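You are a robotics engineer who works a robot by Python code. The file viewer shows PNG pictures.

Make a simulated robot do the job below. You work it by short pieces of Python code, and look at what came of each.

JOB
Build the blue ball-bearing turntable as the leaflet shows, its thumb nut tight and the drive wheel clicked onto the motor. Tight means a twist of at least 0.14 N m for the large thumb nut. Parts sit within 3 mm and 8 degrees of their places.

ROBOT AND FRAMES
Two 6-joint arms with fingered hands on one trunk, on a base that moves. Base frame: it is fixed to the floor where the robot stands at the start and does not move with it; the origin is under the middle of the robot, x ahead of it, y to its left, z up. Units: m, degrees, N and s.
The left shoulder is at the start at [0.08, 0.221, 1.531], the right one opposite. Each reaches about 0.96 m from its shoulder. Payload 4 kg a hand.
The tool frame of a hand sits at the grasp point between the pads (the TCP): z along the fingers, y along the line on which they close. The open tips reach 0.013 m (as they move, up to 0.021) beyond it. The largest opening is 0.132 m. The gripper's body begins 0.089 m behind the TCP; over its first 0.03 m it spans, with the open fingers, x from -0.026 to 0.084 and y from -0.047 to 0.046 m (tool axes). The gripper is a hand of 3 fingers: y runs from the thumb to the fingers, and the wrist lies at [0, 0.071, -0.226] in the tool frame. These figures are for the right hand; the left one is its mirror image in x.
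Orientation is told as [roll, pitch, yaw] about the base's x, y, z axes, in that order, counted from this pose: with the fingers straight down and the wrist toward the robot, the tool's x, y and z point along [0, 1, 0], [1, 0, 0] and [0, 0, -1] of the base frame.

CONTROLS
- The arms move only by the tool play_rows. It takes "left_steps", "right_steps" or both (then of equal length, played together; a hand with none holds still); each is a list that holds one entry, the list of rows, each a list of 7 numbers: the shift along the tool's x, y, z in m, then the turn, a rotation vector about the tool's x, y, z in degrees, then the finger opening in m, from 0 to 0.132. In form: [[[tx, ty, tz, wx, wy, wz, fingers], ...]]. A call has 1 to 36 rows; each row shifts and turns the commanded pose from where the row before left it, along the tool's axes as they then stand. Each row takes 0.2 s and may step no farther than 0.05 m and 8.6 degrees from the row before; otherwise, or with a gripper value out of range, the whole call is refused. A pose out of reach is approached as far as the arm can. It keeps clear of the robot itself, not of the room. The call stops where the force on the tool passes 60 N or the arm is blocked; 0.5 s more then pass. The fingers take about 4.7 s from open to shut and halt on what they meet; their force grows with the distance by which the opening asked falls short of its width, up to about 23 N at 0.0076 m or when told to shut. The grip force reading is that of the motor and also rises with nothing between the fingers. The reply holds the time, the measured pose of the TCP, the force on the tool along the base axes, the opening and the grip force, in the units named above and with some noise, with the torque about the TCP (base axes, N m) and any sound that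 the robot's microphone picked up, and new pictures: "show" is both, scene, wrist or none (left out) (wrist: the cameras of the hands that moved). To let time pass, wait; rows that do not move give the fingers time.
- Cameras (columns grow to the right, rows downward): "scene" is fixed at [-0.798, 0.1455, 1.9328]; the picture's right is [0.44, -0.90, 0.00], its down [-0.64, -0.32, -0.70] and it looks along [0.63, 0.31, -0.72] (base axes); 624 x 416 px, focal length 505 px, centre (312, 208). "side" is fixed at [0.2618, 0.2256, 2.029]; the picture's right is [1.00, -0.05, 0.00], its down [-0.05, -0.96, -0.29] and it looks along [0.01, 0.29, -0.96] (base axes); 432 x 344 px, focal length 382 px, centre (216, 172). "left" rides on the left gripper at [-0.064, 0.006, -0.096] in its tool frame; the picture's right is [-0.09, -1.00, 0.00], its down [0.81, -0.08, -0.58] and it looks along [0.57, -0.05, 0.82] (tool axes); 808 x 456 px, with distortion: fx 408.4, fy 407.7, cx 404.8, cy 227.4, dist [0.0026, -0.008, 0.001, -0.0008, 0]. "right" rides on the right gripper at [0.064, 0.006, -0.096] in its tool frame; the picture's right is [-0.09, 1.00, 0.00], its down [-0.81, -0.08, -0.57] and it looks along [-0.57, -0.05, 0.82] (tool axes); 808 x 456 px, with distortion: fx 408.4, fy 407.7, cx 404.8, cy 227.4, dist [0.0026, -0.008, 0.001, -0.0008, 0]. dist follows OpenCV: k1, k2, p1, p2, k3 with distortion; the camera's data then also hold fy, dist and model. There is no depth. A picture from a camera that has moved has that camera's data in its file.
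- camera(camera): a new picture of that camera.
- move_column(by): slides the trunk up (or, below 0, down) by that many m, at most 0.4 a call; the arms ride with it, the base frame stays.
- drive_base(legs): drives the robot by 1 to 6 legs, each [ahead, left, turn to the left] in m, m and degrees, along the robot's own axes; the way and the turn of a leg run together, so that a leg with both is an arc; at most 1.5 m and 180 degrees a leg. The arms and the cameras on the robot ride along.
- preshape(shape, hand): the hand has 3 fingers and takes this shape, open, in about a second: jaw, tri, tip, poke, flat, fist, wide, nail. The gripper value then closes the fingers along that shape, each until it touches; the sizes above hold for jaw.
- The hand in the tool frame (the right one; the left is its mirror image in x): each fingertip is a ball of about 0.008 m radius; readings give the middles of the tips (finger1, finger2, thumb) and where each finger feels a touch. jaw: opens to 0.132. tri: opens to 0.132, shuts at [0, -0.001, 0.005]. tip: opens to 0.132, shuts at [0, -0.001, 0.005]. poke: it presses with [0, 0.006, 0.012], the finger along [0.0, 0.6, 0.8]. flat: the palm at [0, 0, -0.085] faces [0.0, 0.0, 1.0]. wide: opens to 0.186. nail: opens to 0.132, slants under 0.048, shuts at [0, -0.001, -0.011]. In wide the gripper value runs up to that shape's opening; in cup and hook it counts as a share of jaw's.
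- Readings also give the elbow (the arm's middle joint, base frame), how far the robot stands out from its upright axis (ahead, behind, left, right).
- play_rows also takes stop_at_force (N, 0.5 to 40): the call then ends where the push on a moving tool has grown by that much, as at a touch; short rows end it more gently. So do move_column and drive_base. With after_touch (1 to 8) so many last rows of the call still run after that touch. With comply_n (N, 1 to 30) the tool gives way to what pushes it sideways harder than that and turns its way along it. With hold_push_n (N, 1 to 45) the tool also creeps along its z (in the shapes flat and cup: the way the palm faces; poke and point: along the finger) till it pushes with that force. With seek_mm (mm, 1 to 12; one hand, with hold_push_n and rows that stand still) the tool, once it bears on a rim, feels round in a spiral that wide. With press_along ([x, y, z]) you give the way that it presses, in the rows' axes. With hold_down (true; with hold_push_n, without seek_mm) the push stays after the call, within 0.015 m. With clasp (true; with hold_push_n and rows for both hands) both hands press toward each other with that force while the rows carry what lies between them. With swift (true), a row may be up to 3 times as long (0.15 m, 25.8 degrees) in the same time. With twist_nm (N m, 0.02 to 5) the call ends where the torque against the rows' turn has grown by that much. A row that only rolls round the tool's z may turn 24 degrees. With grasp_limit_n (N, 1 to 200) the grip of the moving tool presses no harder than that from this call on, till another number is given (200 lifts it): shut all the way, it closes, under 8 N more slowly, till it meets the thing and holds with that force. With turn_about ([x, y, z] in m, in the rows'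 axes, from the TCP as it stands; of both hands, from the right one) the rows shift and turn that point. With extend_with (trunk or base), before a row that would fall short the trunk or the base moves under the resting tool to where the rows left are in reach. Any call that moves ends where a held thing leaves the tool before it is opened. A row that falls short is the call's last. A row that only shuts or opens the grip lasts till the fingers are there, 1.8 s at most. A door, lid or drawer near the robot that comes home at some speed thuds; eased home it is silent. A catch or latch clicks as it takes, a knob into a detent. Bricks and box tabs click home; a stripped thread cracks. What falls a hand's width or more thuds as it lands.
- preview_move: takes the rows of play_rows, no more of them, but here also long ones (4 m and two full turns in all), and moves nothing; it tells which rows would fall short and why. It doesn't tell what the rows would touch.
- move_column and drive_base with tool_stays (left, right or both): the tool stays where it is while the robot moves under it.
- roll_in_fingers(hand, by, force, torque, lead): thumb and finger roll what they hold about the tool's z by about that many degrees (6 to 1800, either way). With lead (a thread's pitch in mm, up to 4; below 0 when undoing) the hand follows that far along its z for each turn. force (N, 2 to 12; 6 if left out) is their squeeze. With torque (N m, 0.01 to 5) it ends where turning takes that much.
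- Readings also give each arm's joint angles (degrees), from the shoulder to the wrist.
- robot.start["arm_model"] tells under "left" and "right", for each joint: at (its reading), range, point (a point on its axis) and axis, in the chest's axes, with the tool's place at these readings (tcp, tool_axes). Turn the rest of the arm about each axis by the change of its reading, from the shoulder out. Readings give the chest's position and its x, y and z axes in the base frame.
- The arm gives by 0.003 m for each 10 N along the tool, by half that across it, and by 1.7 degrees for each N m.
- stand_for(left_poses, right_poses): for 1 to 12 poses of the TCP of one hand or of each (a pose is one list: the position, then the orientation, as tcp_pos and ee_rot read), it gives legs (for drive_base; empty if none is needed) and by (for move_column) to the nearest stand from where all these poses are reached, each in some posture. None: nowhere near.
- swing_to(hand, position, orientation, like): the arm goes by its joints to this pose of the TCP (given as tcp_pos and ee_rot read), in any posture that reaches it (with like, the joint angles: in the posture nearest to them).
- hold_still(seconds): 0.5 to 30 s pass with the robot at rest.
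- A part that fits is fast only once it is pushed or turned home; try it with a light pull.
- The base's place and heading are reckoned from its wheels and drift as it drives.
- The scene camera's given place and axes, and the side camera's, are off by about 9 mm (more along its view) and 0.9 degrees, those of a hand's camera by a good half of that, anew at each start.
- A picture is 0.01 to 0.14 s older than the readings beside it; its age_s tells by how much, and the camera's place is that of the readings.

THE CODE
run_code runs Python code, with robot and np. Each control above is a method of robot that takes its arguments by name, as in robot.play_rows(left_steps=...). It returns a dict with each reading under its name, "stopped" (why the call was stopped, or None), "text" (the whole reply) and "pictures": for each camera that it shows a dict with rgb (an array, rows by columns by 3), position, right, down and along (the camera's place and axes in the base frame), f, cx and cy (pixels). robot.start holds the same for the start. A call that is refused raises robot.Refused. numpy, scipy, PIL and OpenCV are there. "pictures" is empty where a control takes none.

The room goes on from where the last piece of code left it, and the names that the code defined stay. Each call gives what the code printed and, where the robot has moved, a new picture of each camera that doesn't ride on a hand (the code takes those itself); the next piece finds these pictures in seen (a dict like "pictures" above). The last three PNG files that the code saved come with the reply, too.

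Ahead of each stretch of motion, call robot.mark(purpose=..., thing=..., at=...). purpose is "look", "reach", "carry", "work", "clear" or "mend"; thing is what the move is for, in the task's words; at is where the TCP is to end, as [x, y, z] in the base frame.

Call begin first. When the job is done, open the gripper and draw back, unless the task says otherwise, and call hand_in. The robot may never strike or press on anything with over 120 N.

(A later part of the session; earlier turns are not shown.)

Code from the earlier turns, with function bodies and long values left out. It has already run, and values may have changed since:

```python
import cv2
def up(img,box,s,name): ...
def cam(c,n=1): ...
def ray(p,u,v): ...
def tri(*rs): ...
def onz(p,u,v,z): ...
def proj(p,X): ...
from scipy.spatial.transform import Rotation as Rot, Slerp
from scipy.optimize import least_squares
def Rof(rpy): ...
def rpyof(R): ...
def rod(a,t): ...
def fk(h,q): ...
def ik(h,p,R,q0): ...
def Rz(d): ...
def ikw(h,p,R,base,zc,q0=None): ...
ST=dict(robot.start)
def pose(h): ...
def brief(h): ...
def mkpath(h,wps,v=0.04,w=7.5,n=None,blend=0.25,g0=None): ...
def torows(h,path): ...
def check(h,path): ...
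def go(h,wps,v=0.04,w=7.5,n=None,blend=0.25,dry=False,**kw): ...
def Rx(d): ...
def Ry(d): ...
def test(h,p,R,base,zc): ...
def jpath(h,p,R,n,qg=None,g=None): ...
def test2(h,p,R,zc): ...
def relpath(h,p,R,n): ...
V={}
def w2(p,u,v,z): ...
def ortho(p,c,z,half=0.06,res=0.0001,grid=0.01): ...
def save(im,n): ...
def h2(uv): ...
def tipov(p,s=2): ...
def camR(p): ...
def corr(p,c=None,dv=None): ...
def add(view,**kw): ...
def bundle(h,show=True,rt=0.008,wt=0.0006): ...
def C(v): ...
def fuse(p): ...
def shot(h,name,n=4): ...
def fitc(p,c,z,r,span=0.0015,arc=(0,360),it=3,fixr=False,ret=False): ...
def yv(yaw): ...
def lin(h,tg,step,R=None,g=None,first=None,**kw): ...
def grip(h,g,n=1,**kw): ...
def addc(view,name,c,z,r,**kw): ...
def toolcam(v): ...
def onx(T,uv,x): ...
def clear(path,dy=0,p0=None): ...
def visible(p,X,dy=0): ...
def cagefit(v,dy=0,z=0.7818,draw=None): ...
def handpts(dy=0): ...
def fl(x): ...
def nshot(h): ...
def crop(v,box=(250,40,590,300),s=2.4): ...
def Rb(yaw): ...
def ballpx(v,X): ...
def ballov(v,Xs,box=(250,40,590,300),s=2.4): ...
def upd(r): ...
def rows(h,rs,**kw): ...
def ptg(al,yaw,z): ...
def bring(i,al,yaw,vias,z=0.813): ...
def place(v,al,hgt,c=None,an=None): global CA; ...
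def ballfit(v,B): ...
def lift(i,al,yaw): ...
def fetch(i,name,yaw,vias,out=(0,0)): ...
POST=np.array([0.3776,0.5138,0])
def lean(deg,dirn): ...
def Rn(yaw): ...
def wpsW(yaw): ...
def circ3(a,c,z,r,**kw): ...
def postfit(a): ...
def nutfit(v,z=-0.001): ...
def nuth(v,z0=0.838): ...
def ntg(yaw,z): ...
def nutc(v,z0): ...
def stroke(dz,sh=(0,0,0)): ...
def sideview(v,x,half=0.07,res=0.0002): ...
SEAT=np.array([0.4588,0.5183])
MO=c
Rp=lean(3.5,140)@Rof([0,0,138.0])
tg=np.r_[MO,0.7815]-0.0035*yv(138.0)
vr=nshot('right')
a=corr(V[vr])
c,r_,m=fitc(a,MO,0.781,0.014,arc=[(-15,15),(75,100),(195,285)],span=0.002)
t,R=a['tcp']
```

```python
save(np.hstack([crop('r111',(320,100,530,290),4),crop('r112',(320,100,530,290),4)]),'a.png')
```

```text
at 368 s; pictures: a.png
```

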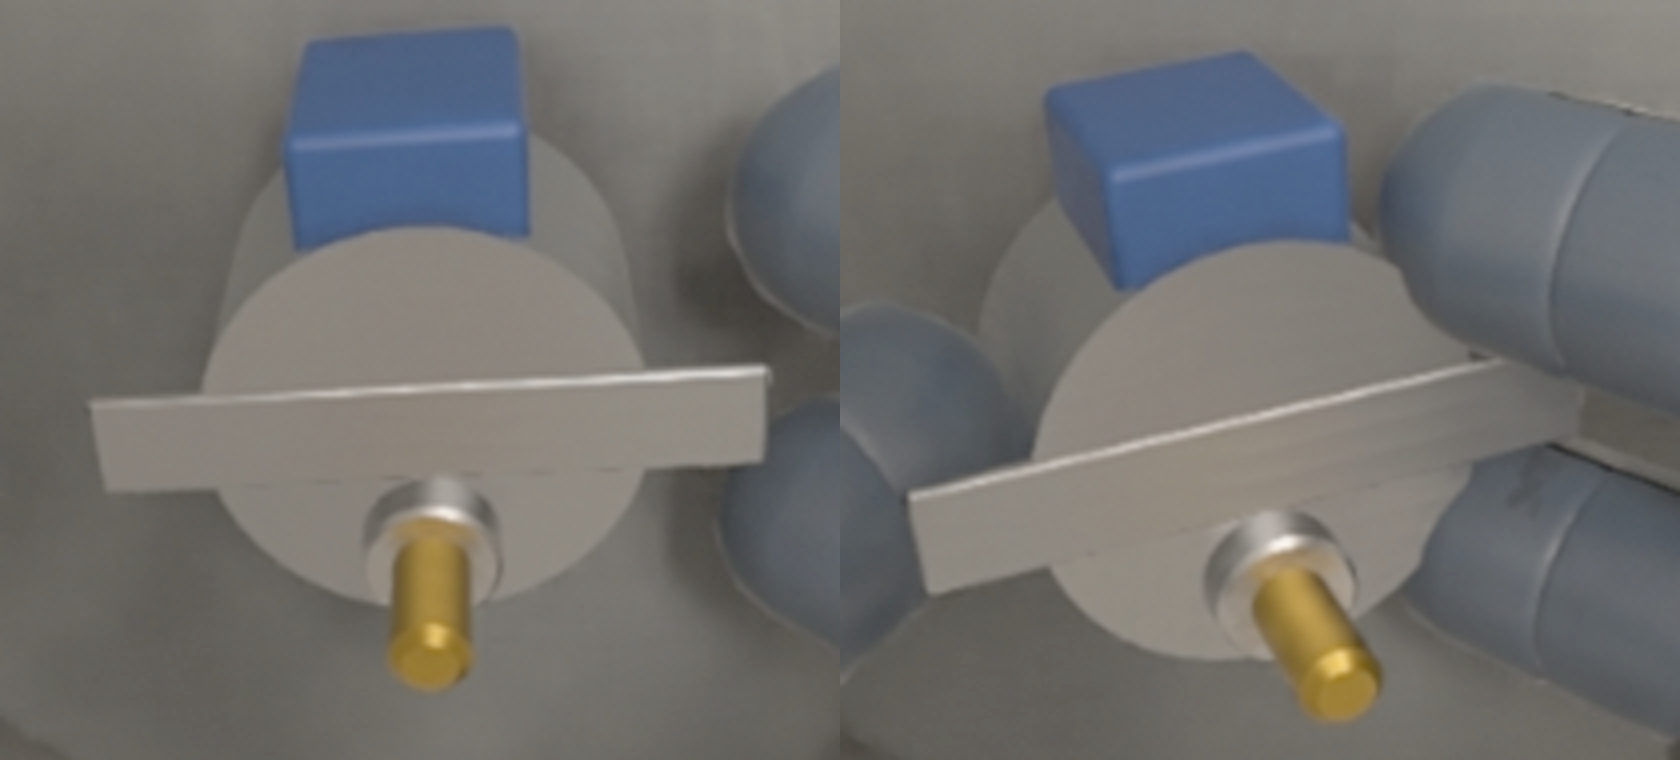

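```python
px=lambda L:np.array([[320+(u+.5)/4-.5,100+(v+.5)/4-.5] for u,v in L])
o1=px([(92,404),(107,492),(764,463),(431,666),(289,144),(524,128),(305,41),(514,26),(769,370)])
o2=px([(70,497),(89,595),(740,435),(500,692),(274,176),(503,125),(203,92),(407,51)])
e1=px([(204,380),(250,290),(430,226),(590,284),(642,360),(625,520),(540,585),(290,572),(220,495)])
e2=px([(196,440),(250,335),(460,240),(550,262),(215,580),(280,640),(360,660),(560,577)])
def model(d):
    xo,hw,zt,zb,zs=d
    return np.array([[.0035,.021,0],[-.0035,.021,0],[-.0035,-.021,0],[-.008,0,zs],[xo,hw,zt],[xo,-hw,zt],[xo,hw,zb],[xo,-hw,zb],[.0035,-.021,0]])
def edge(c,x,e):
    Rm=Rot.from_rotvec(x[3:]).as_matrix();out=[]
    for u,v in e:
        d=onz(c,u,v,0)-c['position'];o=Rm.T@(c['position']-x[:3]);d=Rm.T@d;q=o-d*o[2]/d[2];out.append((np.hypot(*q[:2])-0.014)*3500)
    return out
def res(x):
    M=model(x[12:]);o=[]
    for c,xx,ob,e in ((toolcam('r111'),x[:6],o1,e1),(toolcam('r112'),x[6:12],o2,e2)):
        o+=list((proj(c,xx[:3]+Rot.from_rotvec(xx[3:]).apply(M[:len(ob)]))-ob).ravel())+edge(c,xx,e)
    return o
s_=least_squares(res,np.r_[np.zeros(12),0.0205,0.0065,-0.002,-0.017,0.012],x_scale=np.r_[[.001]*3,[.05]*3,[.001]*3,[.05]*3,[.001]*5])
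x=s_.x;MD=x[12:];print('dims',MD.round(4),'rms',np.std(s_.fun))
for xx in (x[:6],x[6:12]): print(xx[:3].round(4),np.degrees(xx[3:]).round(1))
MX=x[6:12].copy();Fm=np.diag([1,-1,-1.]);Rm=Rot.from_rotvec(MX[3:]).as_matrix()
print('tips in motor frame (z from bottom)',[(Rm.T@(Fm@np.array(q)-MX[:3])+[0,0,.019]).round(4) for q in ST['right_fingertips']+ST['right_touch']])
t,R=corr(V['r112'])['tcp'];Rw=R@Fm@Rm;pw=t+R@Fm@MX[:3];print('axis',Rw[:,2],'top',pw,'lowest',(pw-0.019*Rw[:,2])[2]-0.014*np.hypot(*Rw[:2,2]))
```

```text
dims [ 0.0198  0.0066  0.0005 -0.017   0.013 ] rms 0.6016362860294125
[-0.0007 -0.0031 -0.0017] [-3.4  1.  -0.1]
[-0.0001 -0.0026  0.0024] [15.9  4.   0.9]
tips in motor frame (z from bottom) [array([ 0.0126, -0.0185,  0.0174]), array([-0.0118, -0.0182,  0.0158]), array([0.0013, 0.0197, 0.0079]), array([ 0.0079, -0.0127,  0.0175]), array([-0.0078, -0.0124,  0.0154]), array([0.0017, 0.0149, 0.0104])]
axis [-0.2945  0.1675  0.9409] top [0.7406 0.7212 0.7827] lowest 0.7601121794079939
at 368 s; pictures: none, as the robot has not moved
```

```python
VG='r112'
robot.mark(purpose='carry',thing='motor',at=[0.459,0.521,0.789])
p,R=pose('right')
lin('right',p+np.array([-0.004,-0.001,0.012]),0.004)
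vr=nshot('right');save(np.hstack([crop(VG,(320,100,530,290),4),crop(vr,(320,100,530,290),4)]),'a.png');print(ST['right_fingertips'],ST.get('right_touch'))
```

```text
t=369.5 right: p=[0.7379, 0.7184, 0.7916] r=[-0.1, 3.5, 138.0] F=[-0.2, -0.4, 0.5] T=[0.0, 0.01, 0.0] w=0.024 g=6.1 stop=None ["right joints allow a turn about the tool's z of: [20.0, -100.0]"]
r113 fused tcp [0.7384 0.7188 0.7916] [ -0.18   3.57 137.96] raw diff [-1.1 -0.   0. ]
[[0.0124, 0.0196, 0.005], [-0.012, 0.0195, 0.0049], [0.0003, -0.0194, 0.0029]] [[0.0077, 0.0136, 0.0027], [-0.008, 0.014, 0.0037], [-0.001, -0.0146, 0.0021]]
at 369 s; pictures: scene, side, a.png
```

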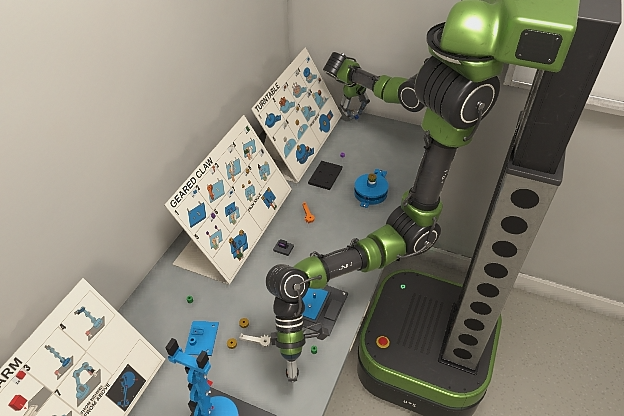

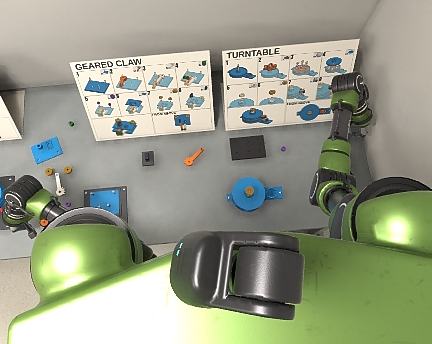

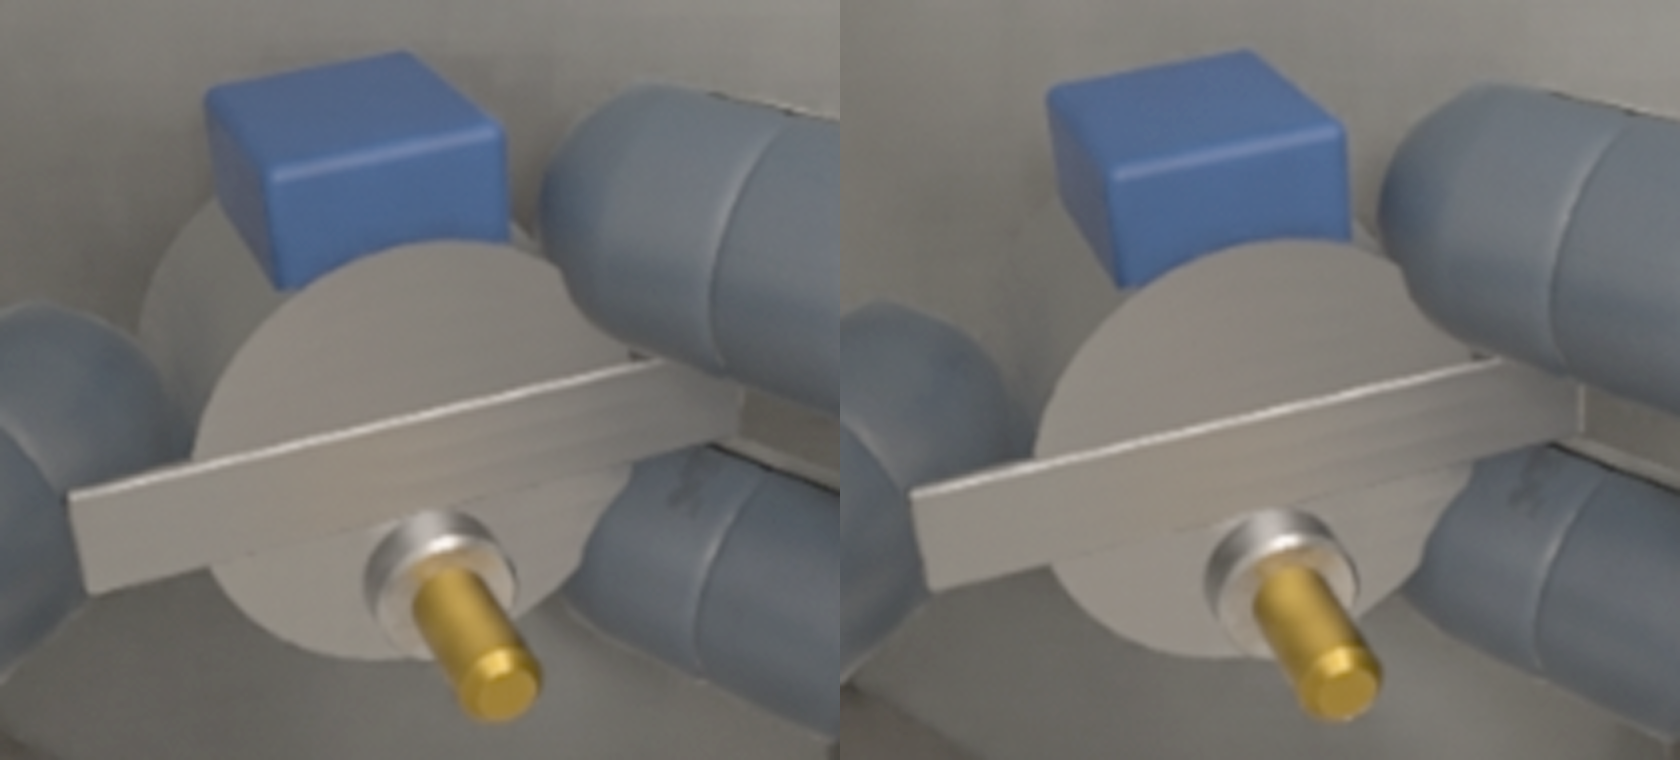

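```python
def mtool(bot,tilt=6,yaw=3):
    Rm=Rot.from_rotvec(MX[3:]).as_matrix();Rw=Rz(yaw)@Rx(tilt);Rt=Rw@Rm.T@Fm
    return np.array(bot)+0.019*Rw[:,2]-Rt@Fm@MX[:3],Rt
tg,Rs_=mtool(np.r_[SEAT,0.808]);print(tg,rpyof(Rs_))
p,R=pose('right')
wps=[((0.70,0.70,0.815),lean(3,140)@Rof([0,0,146]),None,0.02),((0.56,0.58,0.83),lean(3,90)@Rof([0,0,215]),None),(tg,Rs_,None)]
go('right',wps,v=0.03,dry=True)
tg2,_=mtool(np.r_[SEAT,0.768])
go('right',wps+[(tg2,Rs_,None)],v=0.03,dry=True)
```

```text
[0.4592 0.5184 0.8241] [  4.0699  -9.8144 -88.4087]
right rows 21 min margin 7.0 [  16.   14.    0.   81.  -42. -108.  -78.] err 0.0 end [ -19.  -26.    0.  125.  -14.  -72. -161.]
dry every row is in reach
right fingertips at the last pose, as now bent (base frame): [[0.473, 0.498, 0.824], [0.449, 0.497, 0.823], [0.46, 0.536, 0.819]]
right rows 23 min margin 7.1 [  16.   15.    0.   80.  -42. -108.  -78.] err 0.0 end [ -19.  -26.    0.  118.  -14.  -65. -159.]
dry every row is in reach
right fingertips at the last pose, as now bent (base frame): [[0.473, 0.498, 0.784], [0.45, 0.497, 0.783], [0.46, 0.536, 0.779]]
at 369 s; pictures: scene, side
```

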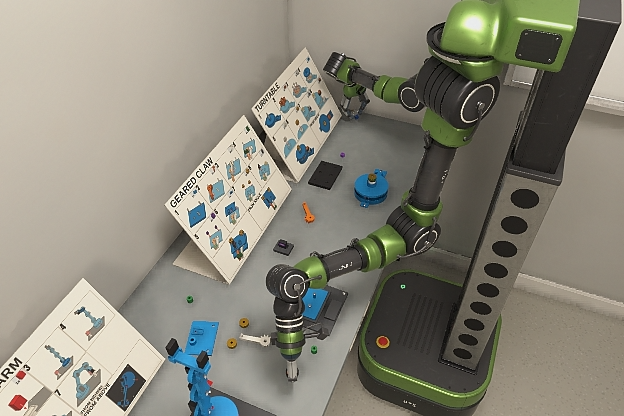

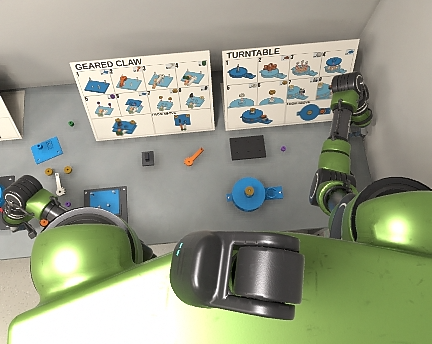

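```python
go('right',wps,v=0.03)
vr=nshot('right');a=corr(V[vr]);save(tipov(a,1.5),'a.png');save(ortho(a,SEAT+[0.005,0],0.7735,0.04,0.0001),'b.png')
save(np.hstack([crop(VG,(320,100,530,290),4),crop(vr,(320,100,530,290),4)]),'c.png')
```

```text
right rows 21 min margin 7.0 [  16.   14.    0.   81.  -42. -108.  -78.] err 0.0 end [ -19.  -26.    0.  125.  -14.  -72. -161.]
t=374.1 right: p=[0.4605, 0.5173, 0.8271] r=[4.1, -9.6, -88.4] F=[0.7, -0.3, -0.6] T=[0.01, 0.04, 0.01] w=0.024 g=6.7 stop=None ["right joints allow a turn about the tool's z of: [70.0, 0.0]"]
r114 fused tcp [0.4596 0.5176 0.827 ] [  4.06  -9.62 -88.4 ] raw diff [-1.6 -0.8 -0. ]
at 374 s; pictures: scene, side, a.png, b.png, c.png
```

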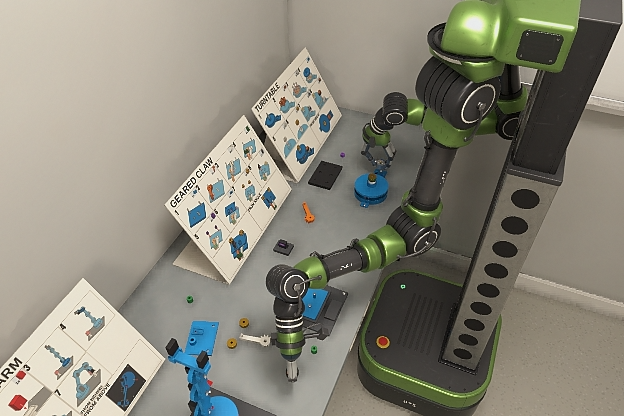

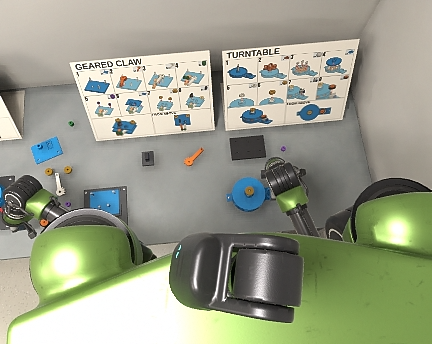

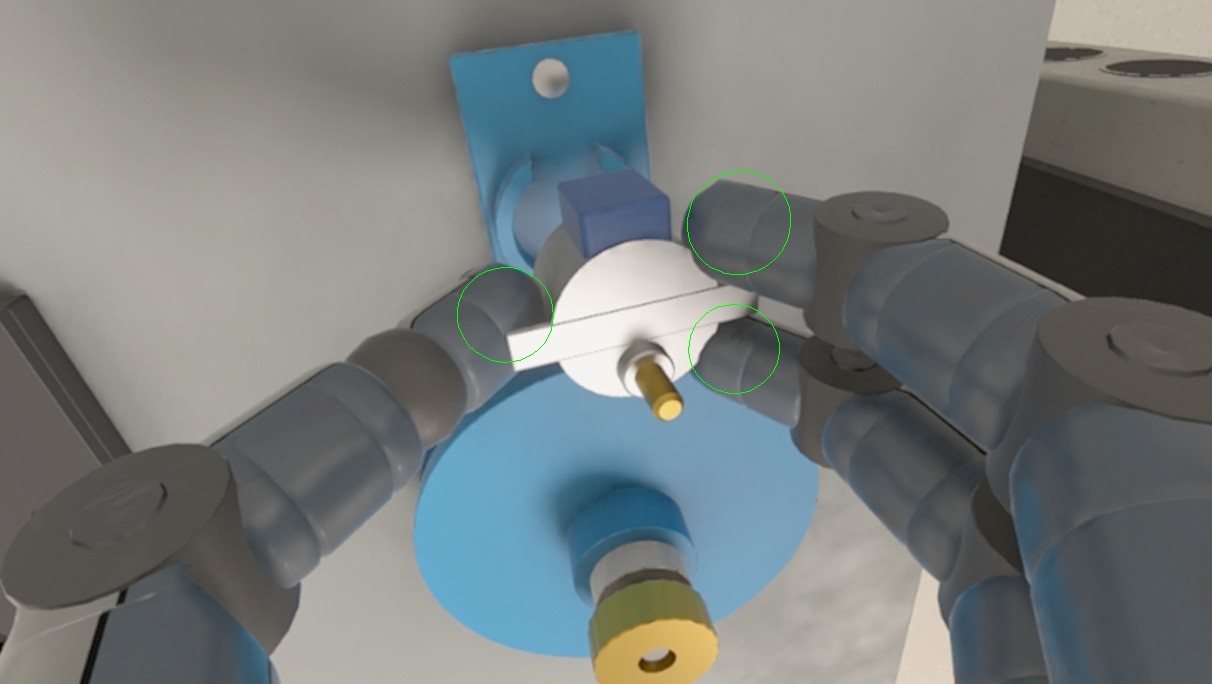

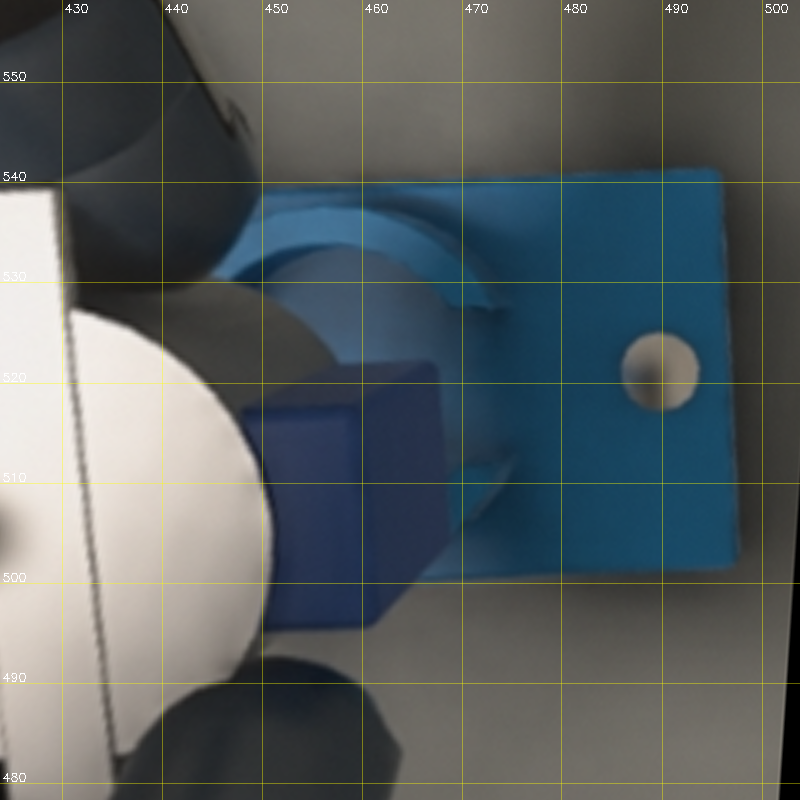

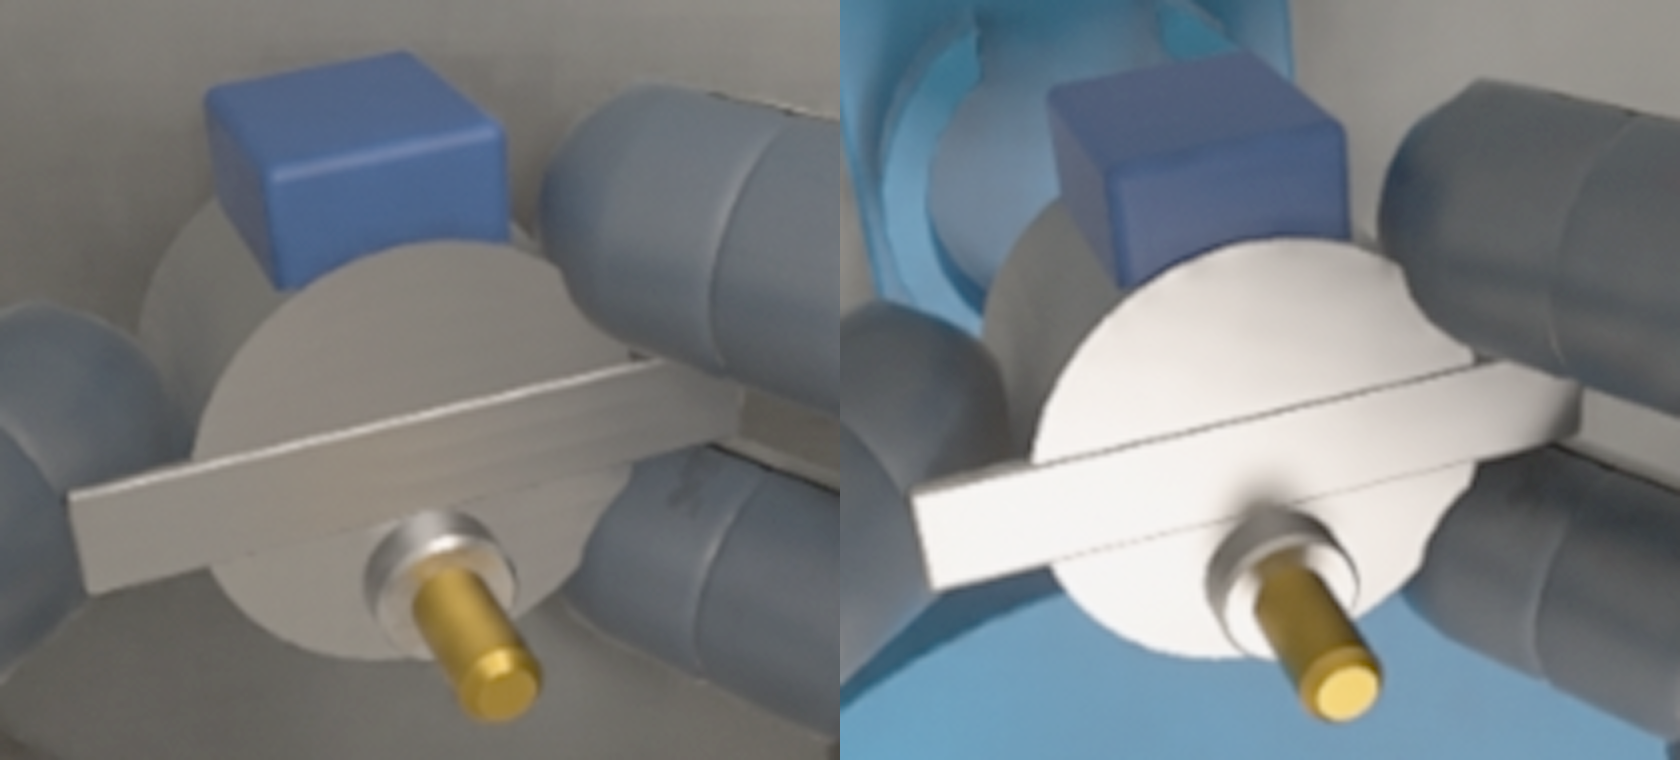

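```python
for z in (0.772,0.7735,0.775):
    print(z,fitc(a,(0.4572,0.519),z,0.0147,span=0.001,arc=[(40,130),(-38,-30)],fixr=True),fitc(a,(0.4572,0.519),z,0.0185,span=0.001,arc=[(45,115)],fixr=True),fitc(a,(0.4572,0.519),z,0.0147,span=0.001,arc=[(40,130),(-38,-30)]))
print('screw',fitc(a,onz(a,550/1.5,77/1.5,0.7673),0.7673,0.004,span=0.001))
print('corners',onz(a,449/1.5,56/1.5,0.766),onz(a,638/1.5,29/1.5,0.766))
print('platter',fitc(a,POST[:2],0.7985,0.055,span=0.003,arc=[(20,170),(205,290)]))
print('nut',fitc(a,POST[:2],0.836,0.014,span=0.002,arc=[(-100,100)]))
o=ortho(a,(0.463,0.519),0.7735,0.025,0.00005,grid=0.005);o=np.clip((o/255.)**.7*300,0,255).astype(np.uint8);save(o,'b.png')
```

```text
0.772 (array([0.4561, 0.5194]), 0.0147, 0.047) (array([0.456 , 0.5191]), 0.0185, 0.054) (array([0.456, 0.519]), 0.015, 0.05)
0.7735 (array([0.4566, 0.5193]), 0.0147, 0.046) (array([0.4565, 0.5191]), 0.0185, 0.05) (array([0.4566, 0.5191]), 0.01487, 0.048)
0.775 (array([0.4571, 0.5193]), 0.0147, 0.044) (array([0.457, 0.519]), 0.0185, 0.049) (array([0.4571, 0.5193]), 0.01469, 0.059)
screw (array([0.489 , 0.5206]), 0.00404, 0.033)
corners [0.4951 0.5417 0.766 ] [0.4972 0.5001 0.766 ]
platter (array([0.378 , 0.5153]), 0.0551, 0.072)
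nut (array([0.3775, 0.5158]), 0.01412, 0.124)
at 374 s; pictures: b.png
```

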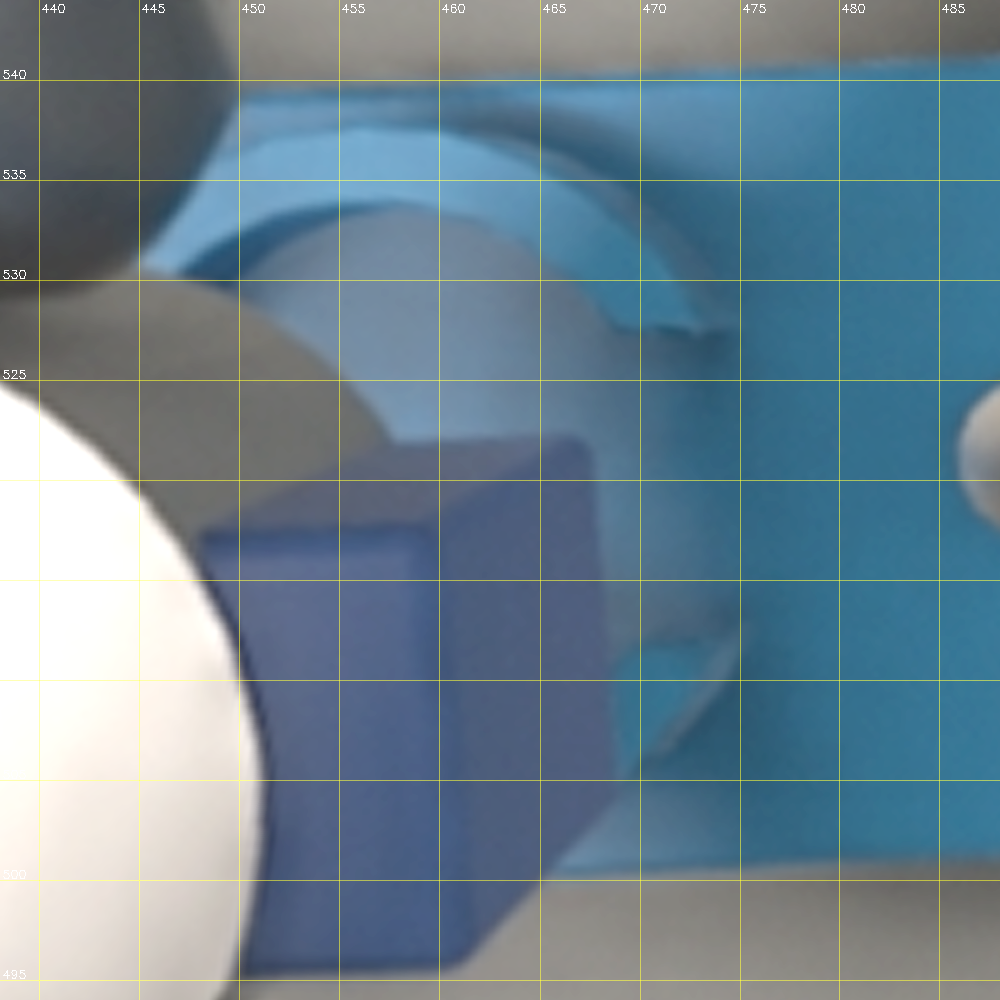

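```python
SEAT=np.array([0.4569,0.5193]);SCR=np.array([0.489,0.5206]);PLC=np.array([0.378,0.5153])
tg,Rs_=mtool(np.r_[SEAT,0.780])
lin('right',tg,0.005,R=Rs_,first=4,stop_at_force=4)
def seatlook():
    global vr,a
    vr=nshot('right');a=corr(V[vr]);t,R=a['tcp'];Rw=R@Fm@Rot.from_rotvec(MX[3:]).as_matrix();top=t+R@Fm@MX[:3];bot=top-0.019*Rw[:,2]
    sc=fitc(a,SCR,0.7673,0.004,span=0.002);pl=fitc(a,PLC,0.7985,0.055,span=0.003,arc=[(40,150),(215,310)])
    print('bottom',bot.round(4),'axis',Rw[:,2].round(3),'yaw',np.degrees(np.arctan2(Rw[1,0],Rw[0,0])).round(1),'\nscrew',sc,'seat by screw',SEAT+sc[0]-SCR,'\nplatter',pl,'seat by platter',SEAT+pl[0]-PLC)
    o=tipov(a,2);an=np.linspace(0,2*np.pi,80);cs=SEAT+sc[0]-SCR
    for P_,col in ((np.c_[cs[0]+0.0147*np.cos(an),cs[1]+0.0147*np.sin(an),0.7735+0*an],(255,0,0)),(bot+0.014*(np.outer(np.cos(an),Rw[:,0])+np.outer(np.sin(an),Rw[:,1])),(255,255,0))):
        for u in proj(a,P_): cv2.circle(o,tuple(int(round(k)) for k in (u+.5)*2-.5),0,col,-1)
    save(cv2.resize(o[40:640,480:1160],None,fx=1.7,fy=1.7,interpolation=cv2.INTER_CUBIC),'a.png');return bot,cs
bot,cs=seatlook()
```

```text
t=376.0 right: p=[0.4581, 0.5194, 0.7942] r=[4.0, -9.8, -88.5] F=[-0.6, 1.0, -1.0] T=[-0.02, -0.01, -0.03] w=0.024 g=6.4 stop=None ["right joints allow a turn about the tool's z of: [80.0, -10.0]"]
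r115 fused tcp [0.4565 0.5199 0.7951] [  4.02  -9.76 -88.57] raw diff [-3.  -0.6 -2.2]
bottom [0.4562 0.5198 0.779 ] axis [ 0.006 -0.105  0.994] yaw 2.8 
screw (array([0.4887, 0.5202]), 0.00406, 0.03) seat by screw [0.4566 0.5189] 
platter (array([0.3773, 0.515 ]), 0.0553, 0.061) seat by platter [0.4562 0.519 ]
at 376 s; pictures: scene, side, a.png
```

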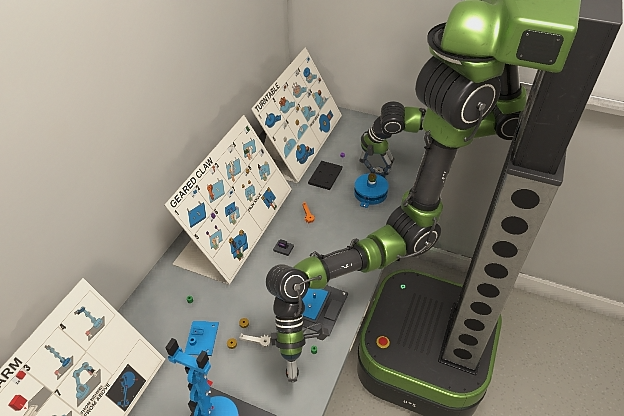

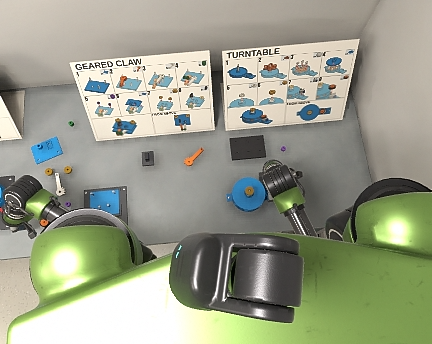

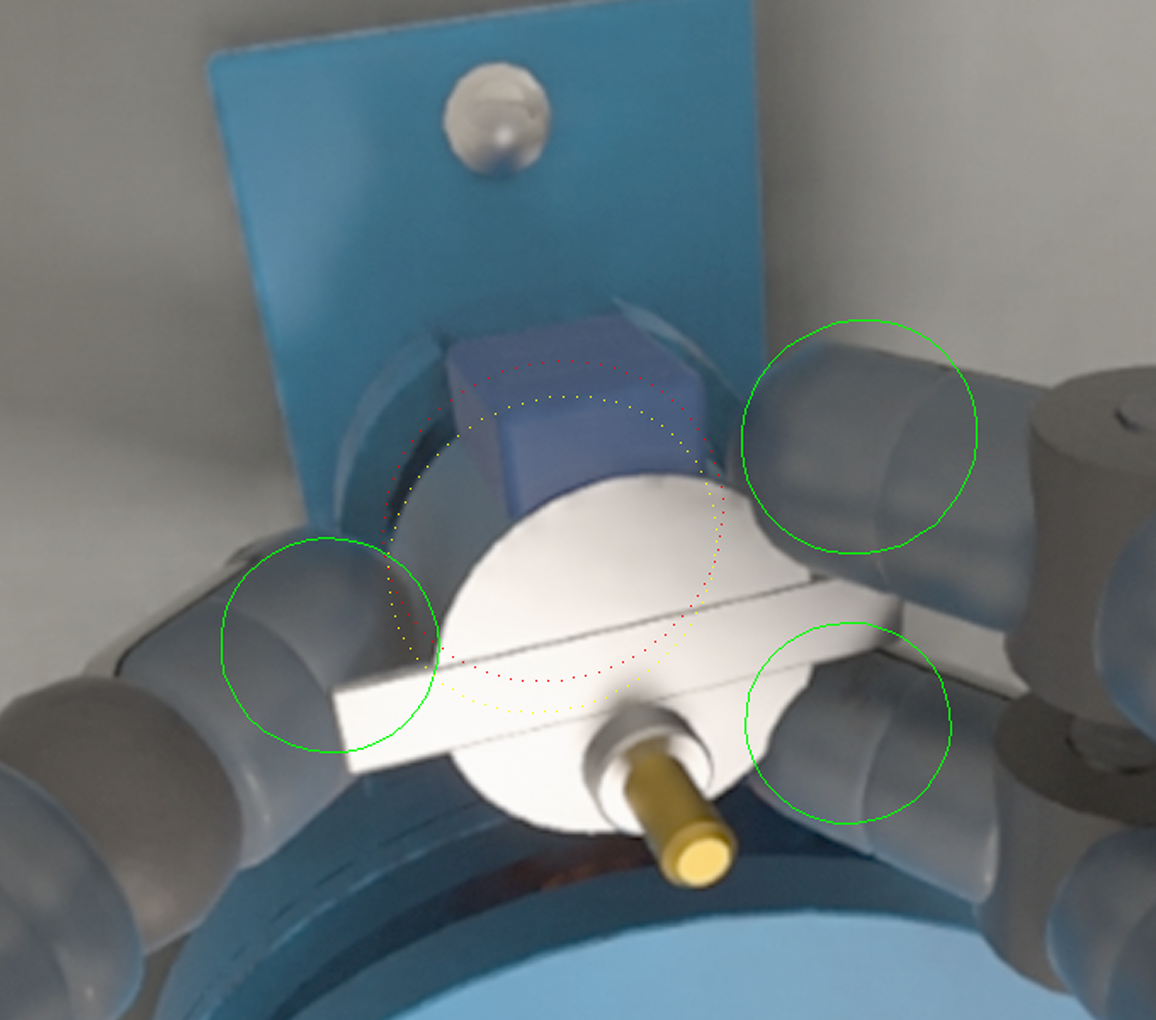

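```python
p,R=pose('right')
lin('right',p+np.array([0.0002,-0.0005,-0.0105]),0.0012,first=2,stop_at_force=3)
bot,cs=seatlook();print(ST['right_fingertips'],ST.get('right_touch'))
save(np.hstack([crop('r115',(320,100,530,290),4),crop(vr,(320,100,530,290),4)]),'c.png')
```

```text
t=378.1 right: p=[0.456, 0.5191, 0.7883] r=[3.9, -9.6, -88.5] F=[0.5, 0.5, 1.4] T=[0.04, 0.01, 0.01] w=0.024 g=5.7 stop=stopped in row 8 (right hand): the force on the tool changed by as much as was asked; the commanded pose now lies on the row's line, as far along as the tool got ["right joints allow a turn about the tool's z of: [80.0, -10.0]", "stopped in row 8 (right hand): the force on the tool changed by as much as was asked; the commanded pose now lies on the row's line, as far along as the tool got"]
r116 fused tcp [0.4556 0.5197 0.7886] [  3.98  -9.6  -88.58] raw diff [-0.8 -1.  -0.9]
bottom [0.4552 0.5196 0.7725] axis [ 0.007 -0.108  0.994] yaw 2.8 
screw (array([0.4881, 0.52  ]), 0.00403, 0.016) seat by screw [0.456  0.5187] 
platter (array([0.3773, 0.515 ]), 0.05492, 0.078) seat by platter [0.4562 0.519 ]
[[0.0124, 0.0196, 0.005], [-0.012, 0.0195, 0.0049], [0.0003, -0.0194, 0.0029]] [[0.0083, 0.0146, 0.0029], [-0.0073, 0.014, 0.0039], [-0.0003, -0.0152, 0.0051]]
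at 378 s; pictures: scene, side, a.png, c.png
```

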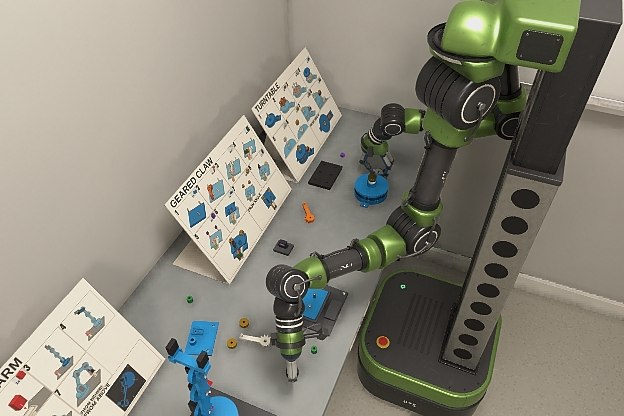

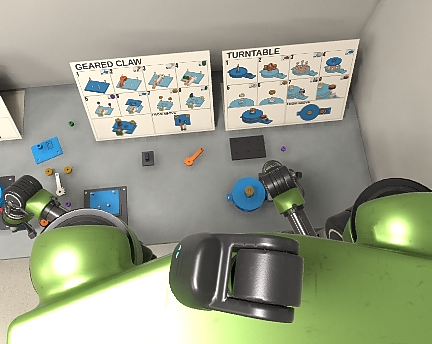

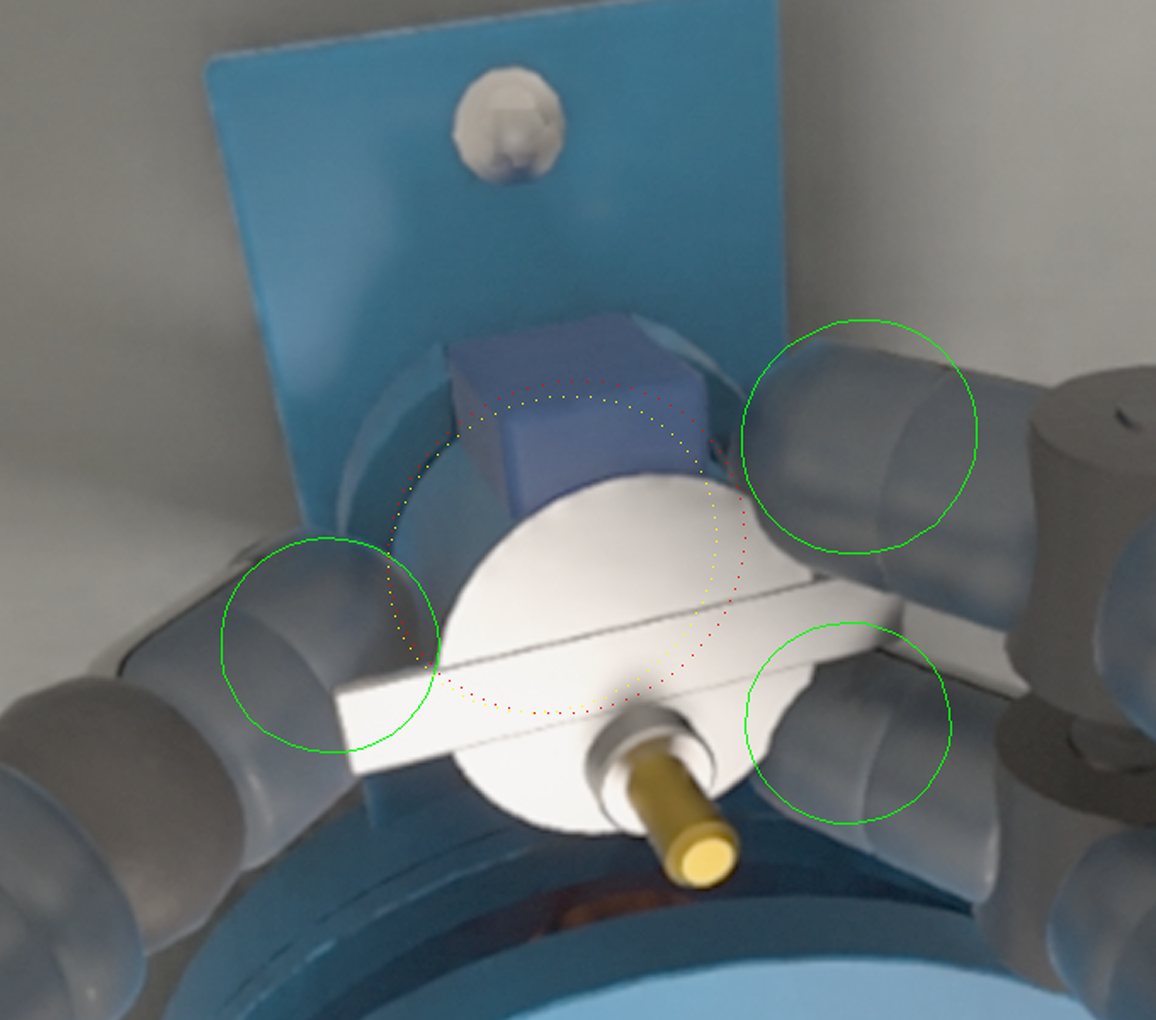

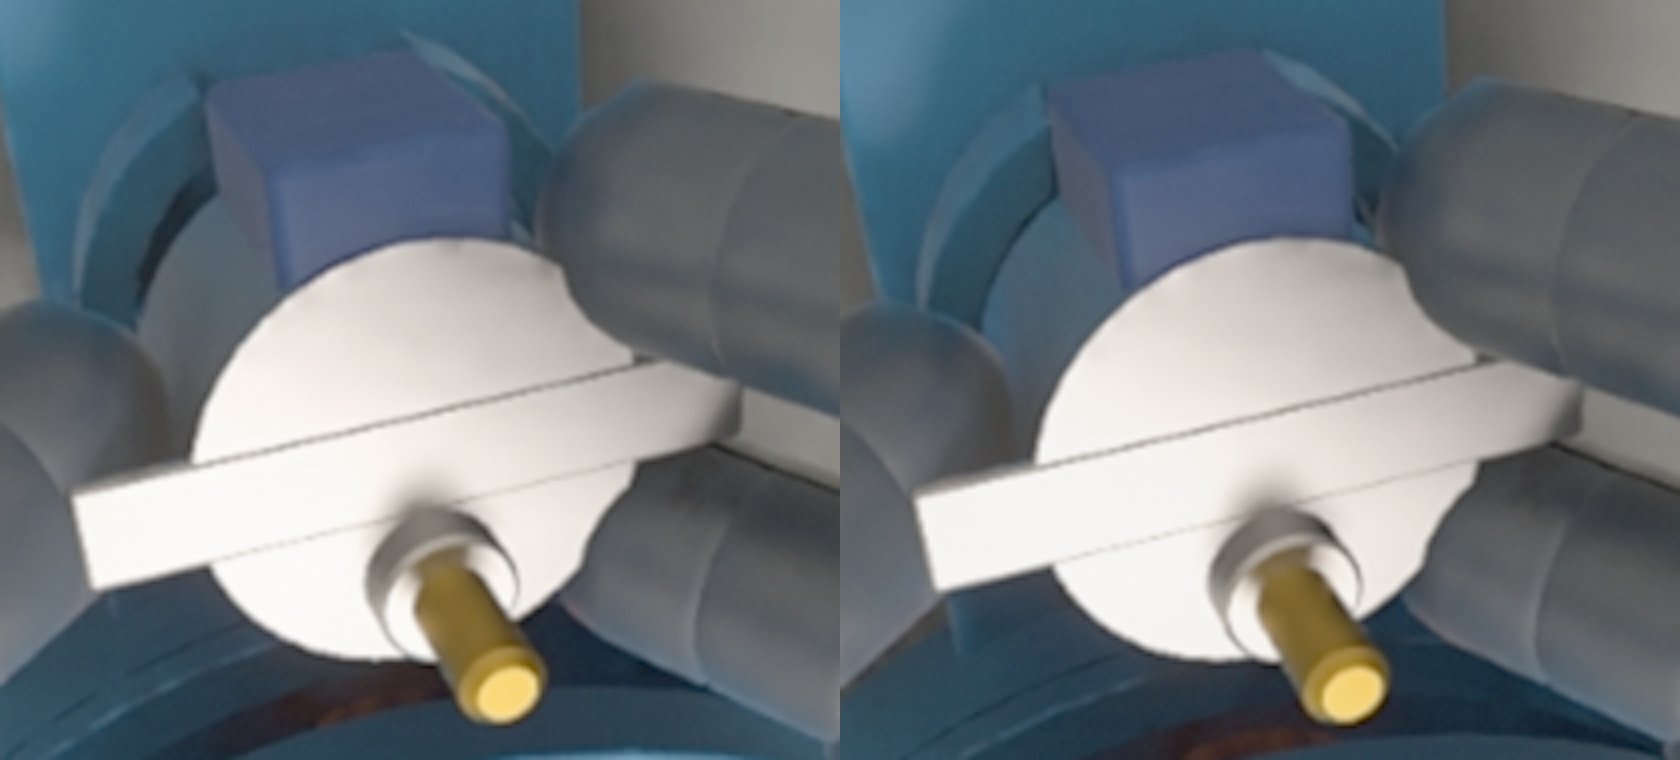

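```python
p,R=pose('right');d=R.T@np.array([0.0006,-0.0006,-0.0002])
rows('right',[[*d,0,0,0,0.0],[0,0,0,0,0,0,0.0],[0,0,0,0,0,0,0.0]])
bot,cs=seatlook()
```

```text
t=378.7 right: p=[0.4585, 0.5186, 0.7904] r=[3.9, -9.6, -88.5] F=[-1.2, 1.0, 1.1] T=[0.03, -0.01, 0.01] w=0.0239 g=6.0 stop=None ["right joints allow a turn about the tool's z of: [80.0, -10.0]"]
  tips [[0.0124, 0.0196, 0.005], [-0.012, 0.0195, 0.0049], [0.0003, -0.0194, 0.0029]] touch [[0.0078, 0.0138, 0.0026], [-0.008, 0.0139, 0.0035], [0.0002, -0.016, 0.0051]] meanF [-0.3, 1.5, 1.65]
r117 fused tcp [0.4566 0.5192 0.7897] [  3.98  -9.56 -88.5 ] raw diff [-3.9 -1.4  0.7]
bottom [0.4562 0.5191 0.7736] axis [ 0.007 -0.109  0.994] yaw 2.9 
screw (array([0.4882, 0.5199]), 0.00406, 0.025) seat by screw [0.4561 0.5186] 
platter (array([0.3764, 0.5148]), 0.05539, 0.075) seat by platter [0.4553 0.5188]
at 379 s; pictures: scene, side, a.png
```

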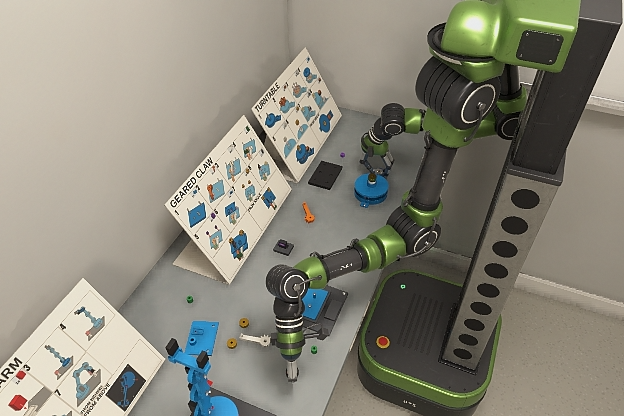

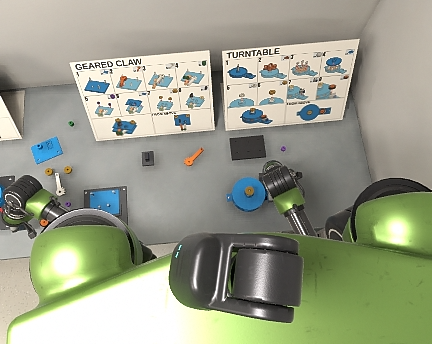

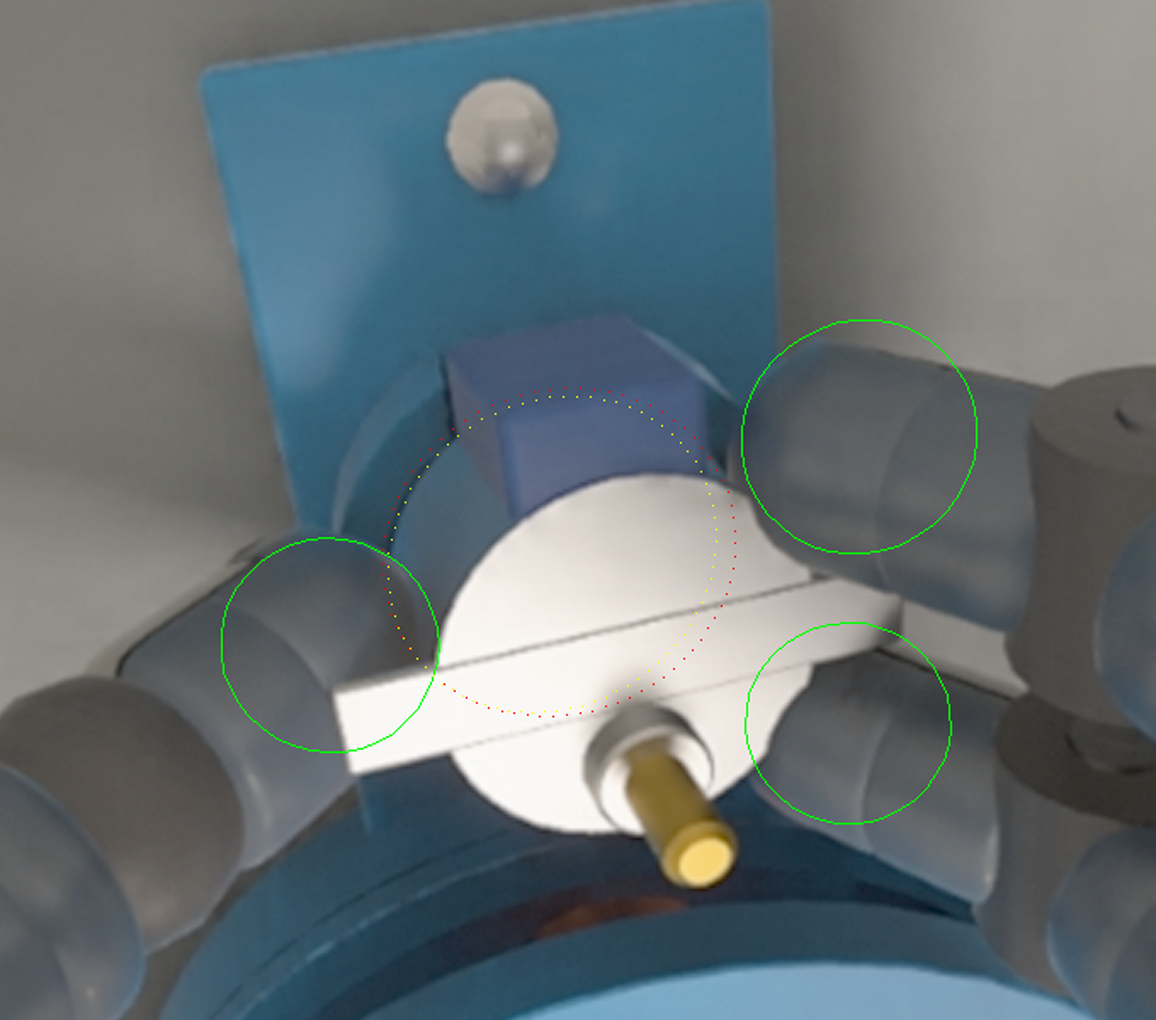

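```python
rows('right',[[0,0,0,0,0,0,0.047]])
bot,cs=seatlook();save(crop(vr,(300,80,530,290),4),'c.png')
```

```text
t=380.0 right: p=[0.4583, 0.5189, 0.7896] r=[3.9, -9.7, -88.5] F=[-0.4, 0.2, 0.0] T=[0.01, 0.01, 0.0] w=0.0475 g=0.1 stop=None ["right joints allow a turn about the tool's z of: [80.0, -10.0]"]
  tips [[0.0123, 0.0302, 0.0051], [-0.0122, 0.0311, 0.0046], [-0.0001, -0.0338, 0.0038]] touch None meanF [-0.33, 0.35, 0.77]
r118 fused tcp [0.4566 0.519  0.7891] [  4.    -9.66 -88.52] raw diff [-3.7 -0.4  0.5]
bottom [0.4562 0.5189 0.773 ] axis [ 0.006 -0.107  0.994] yaw 2.9 
screw (array([0.4881, 0.5205]), 0.00402, 0.047) seat by screw [0.456  0.5192] 
platter (array([0.3768, 0.5152]), 0.05528, 0.058) seat by platter [0.4557 0.5192]
at 380 s; pictures: scene, side, a.png, c.png
```

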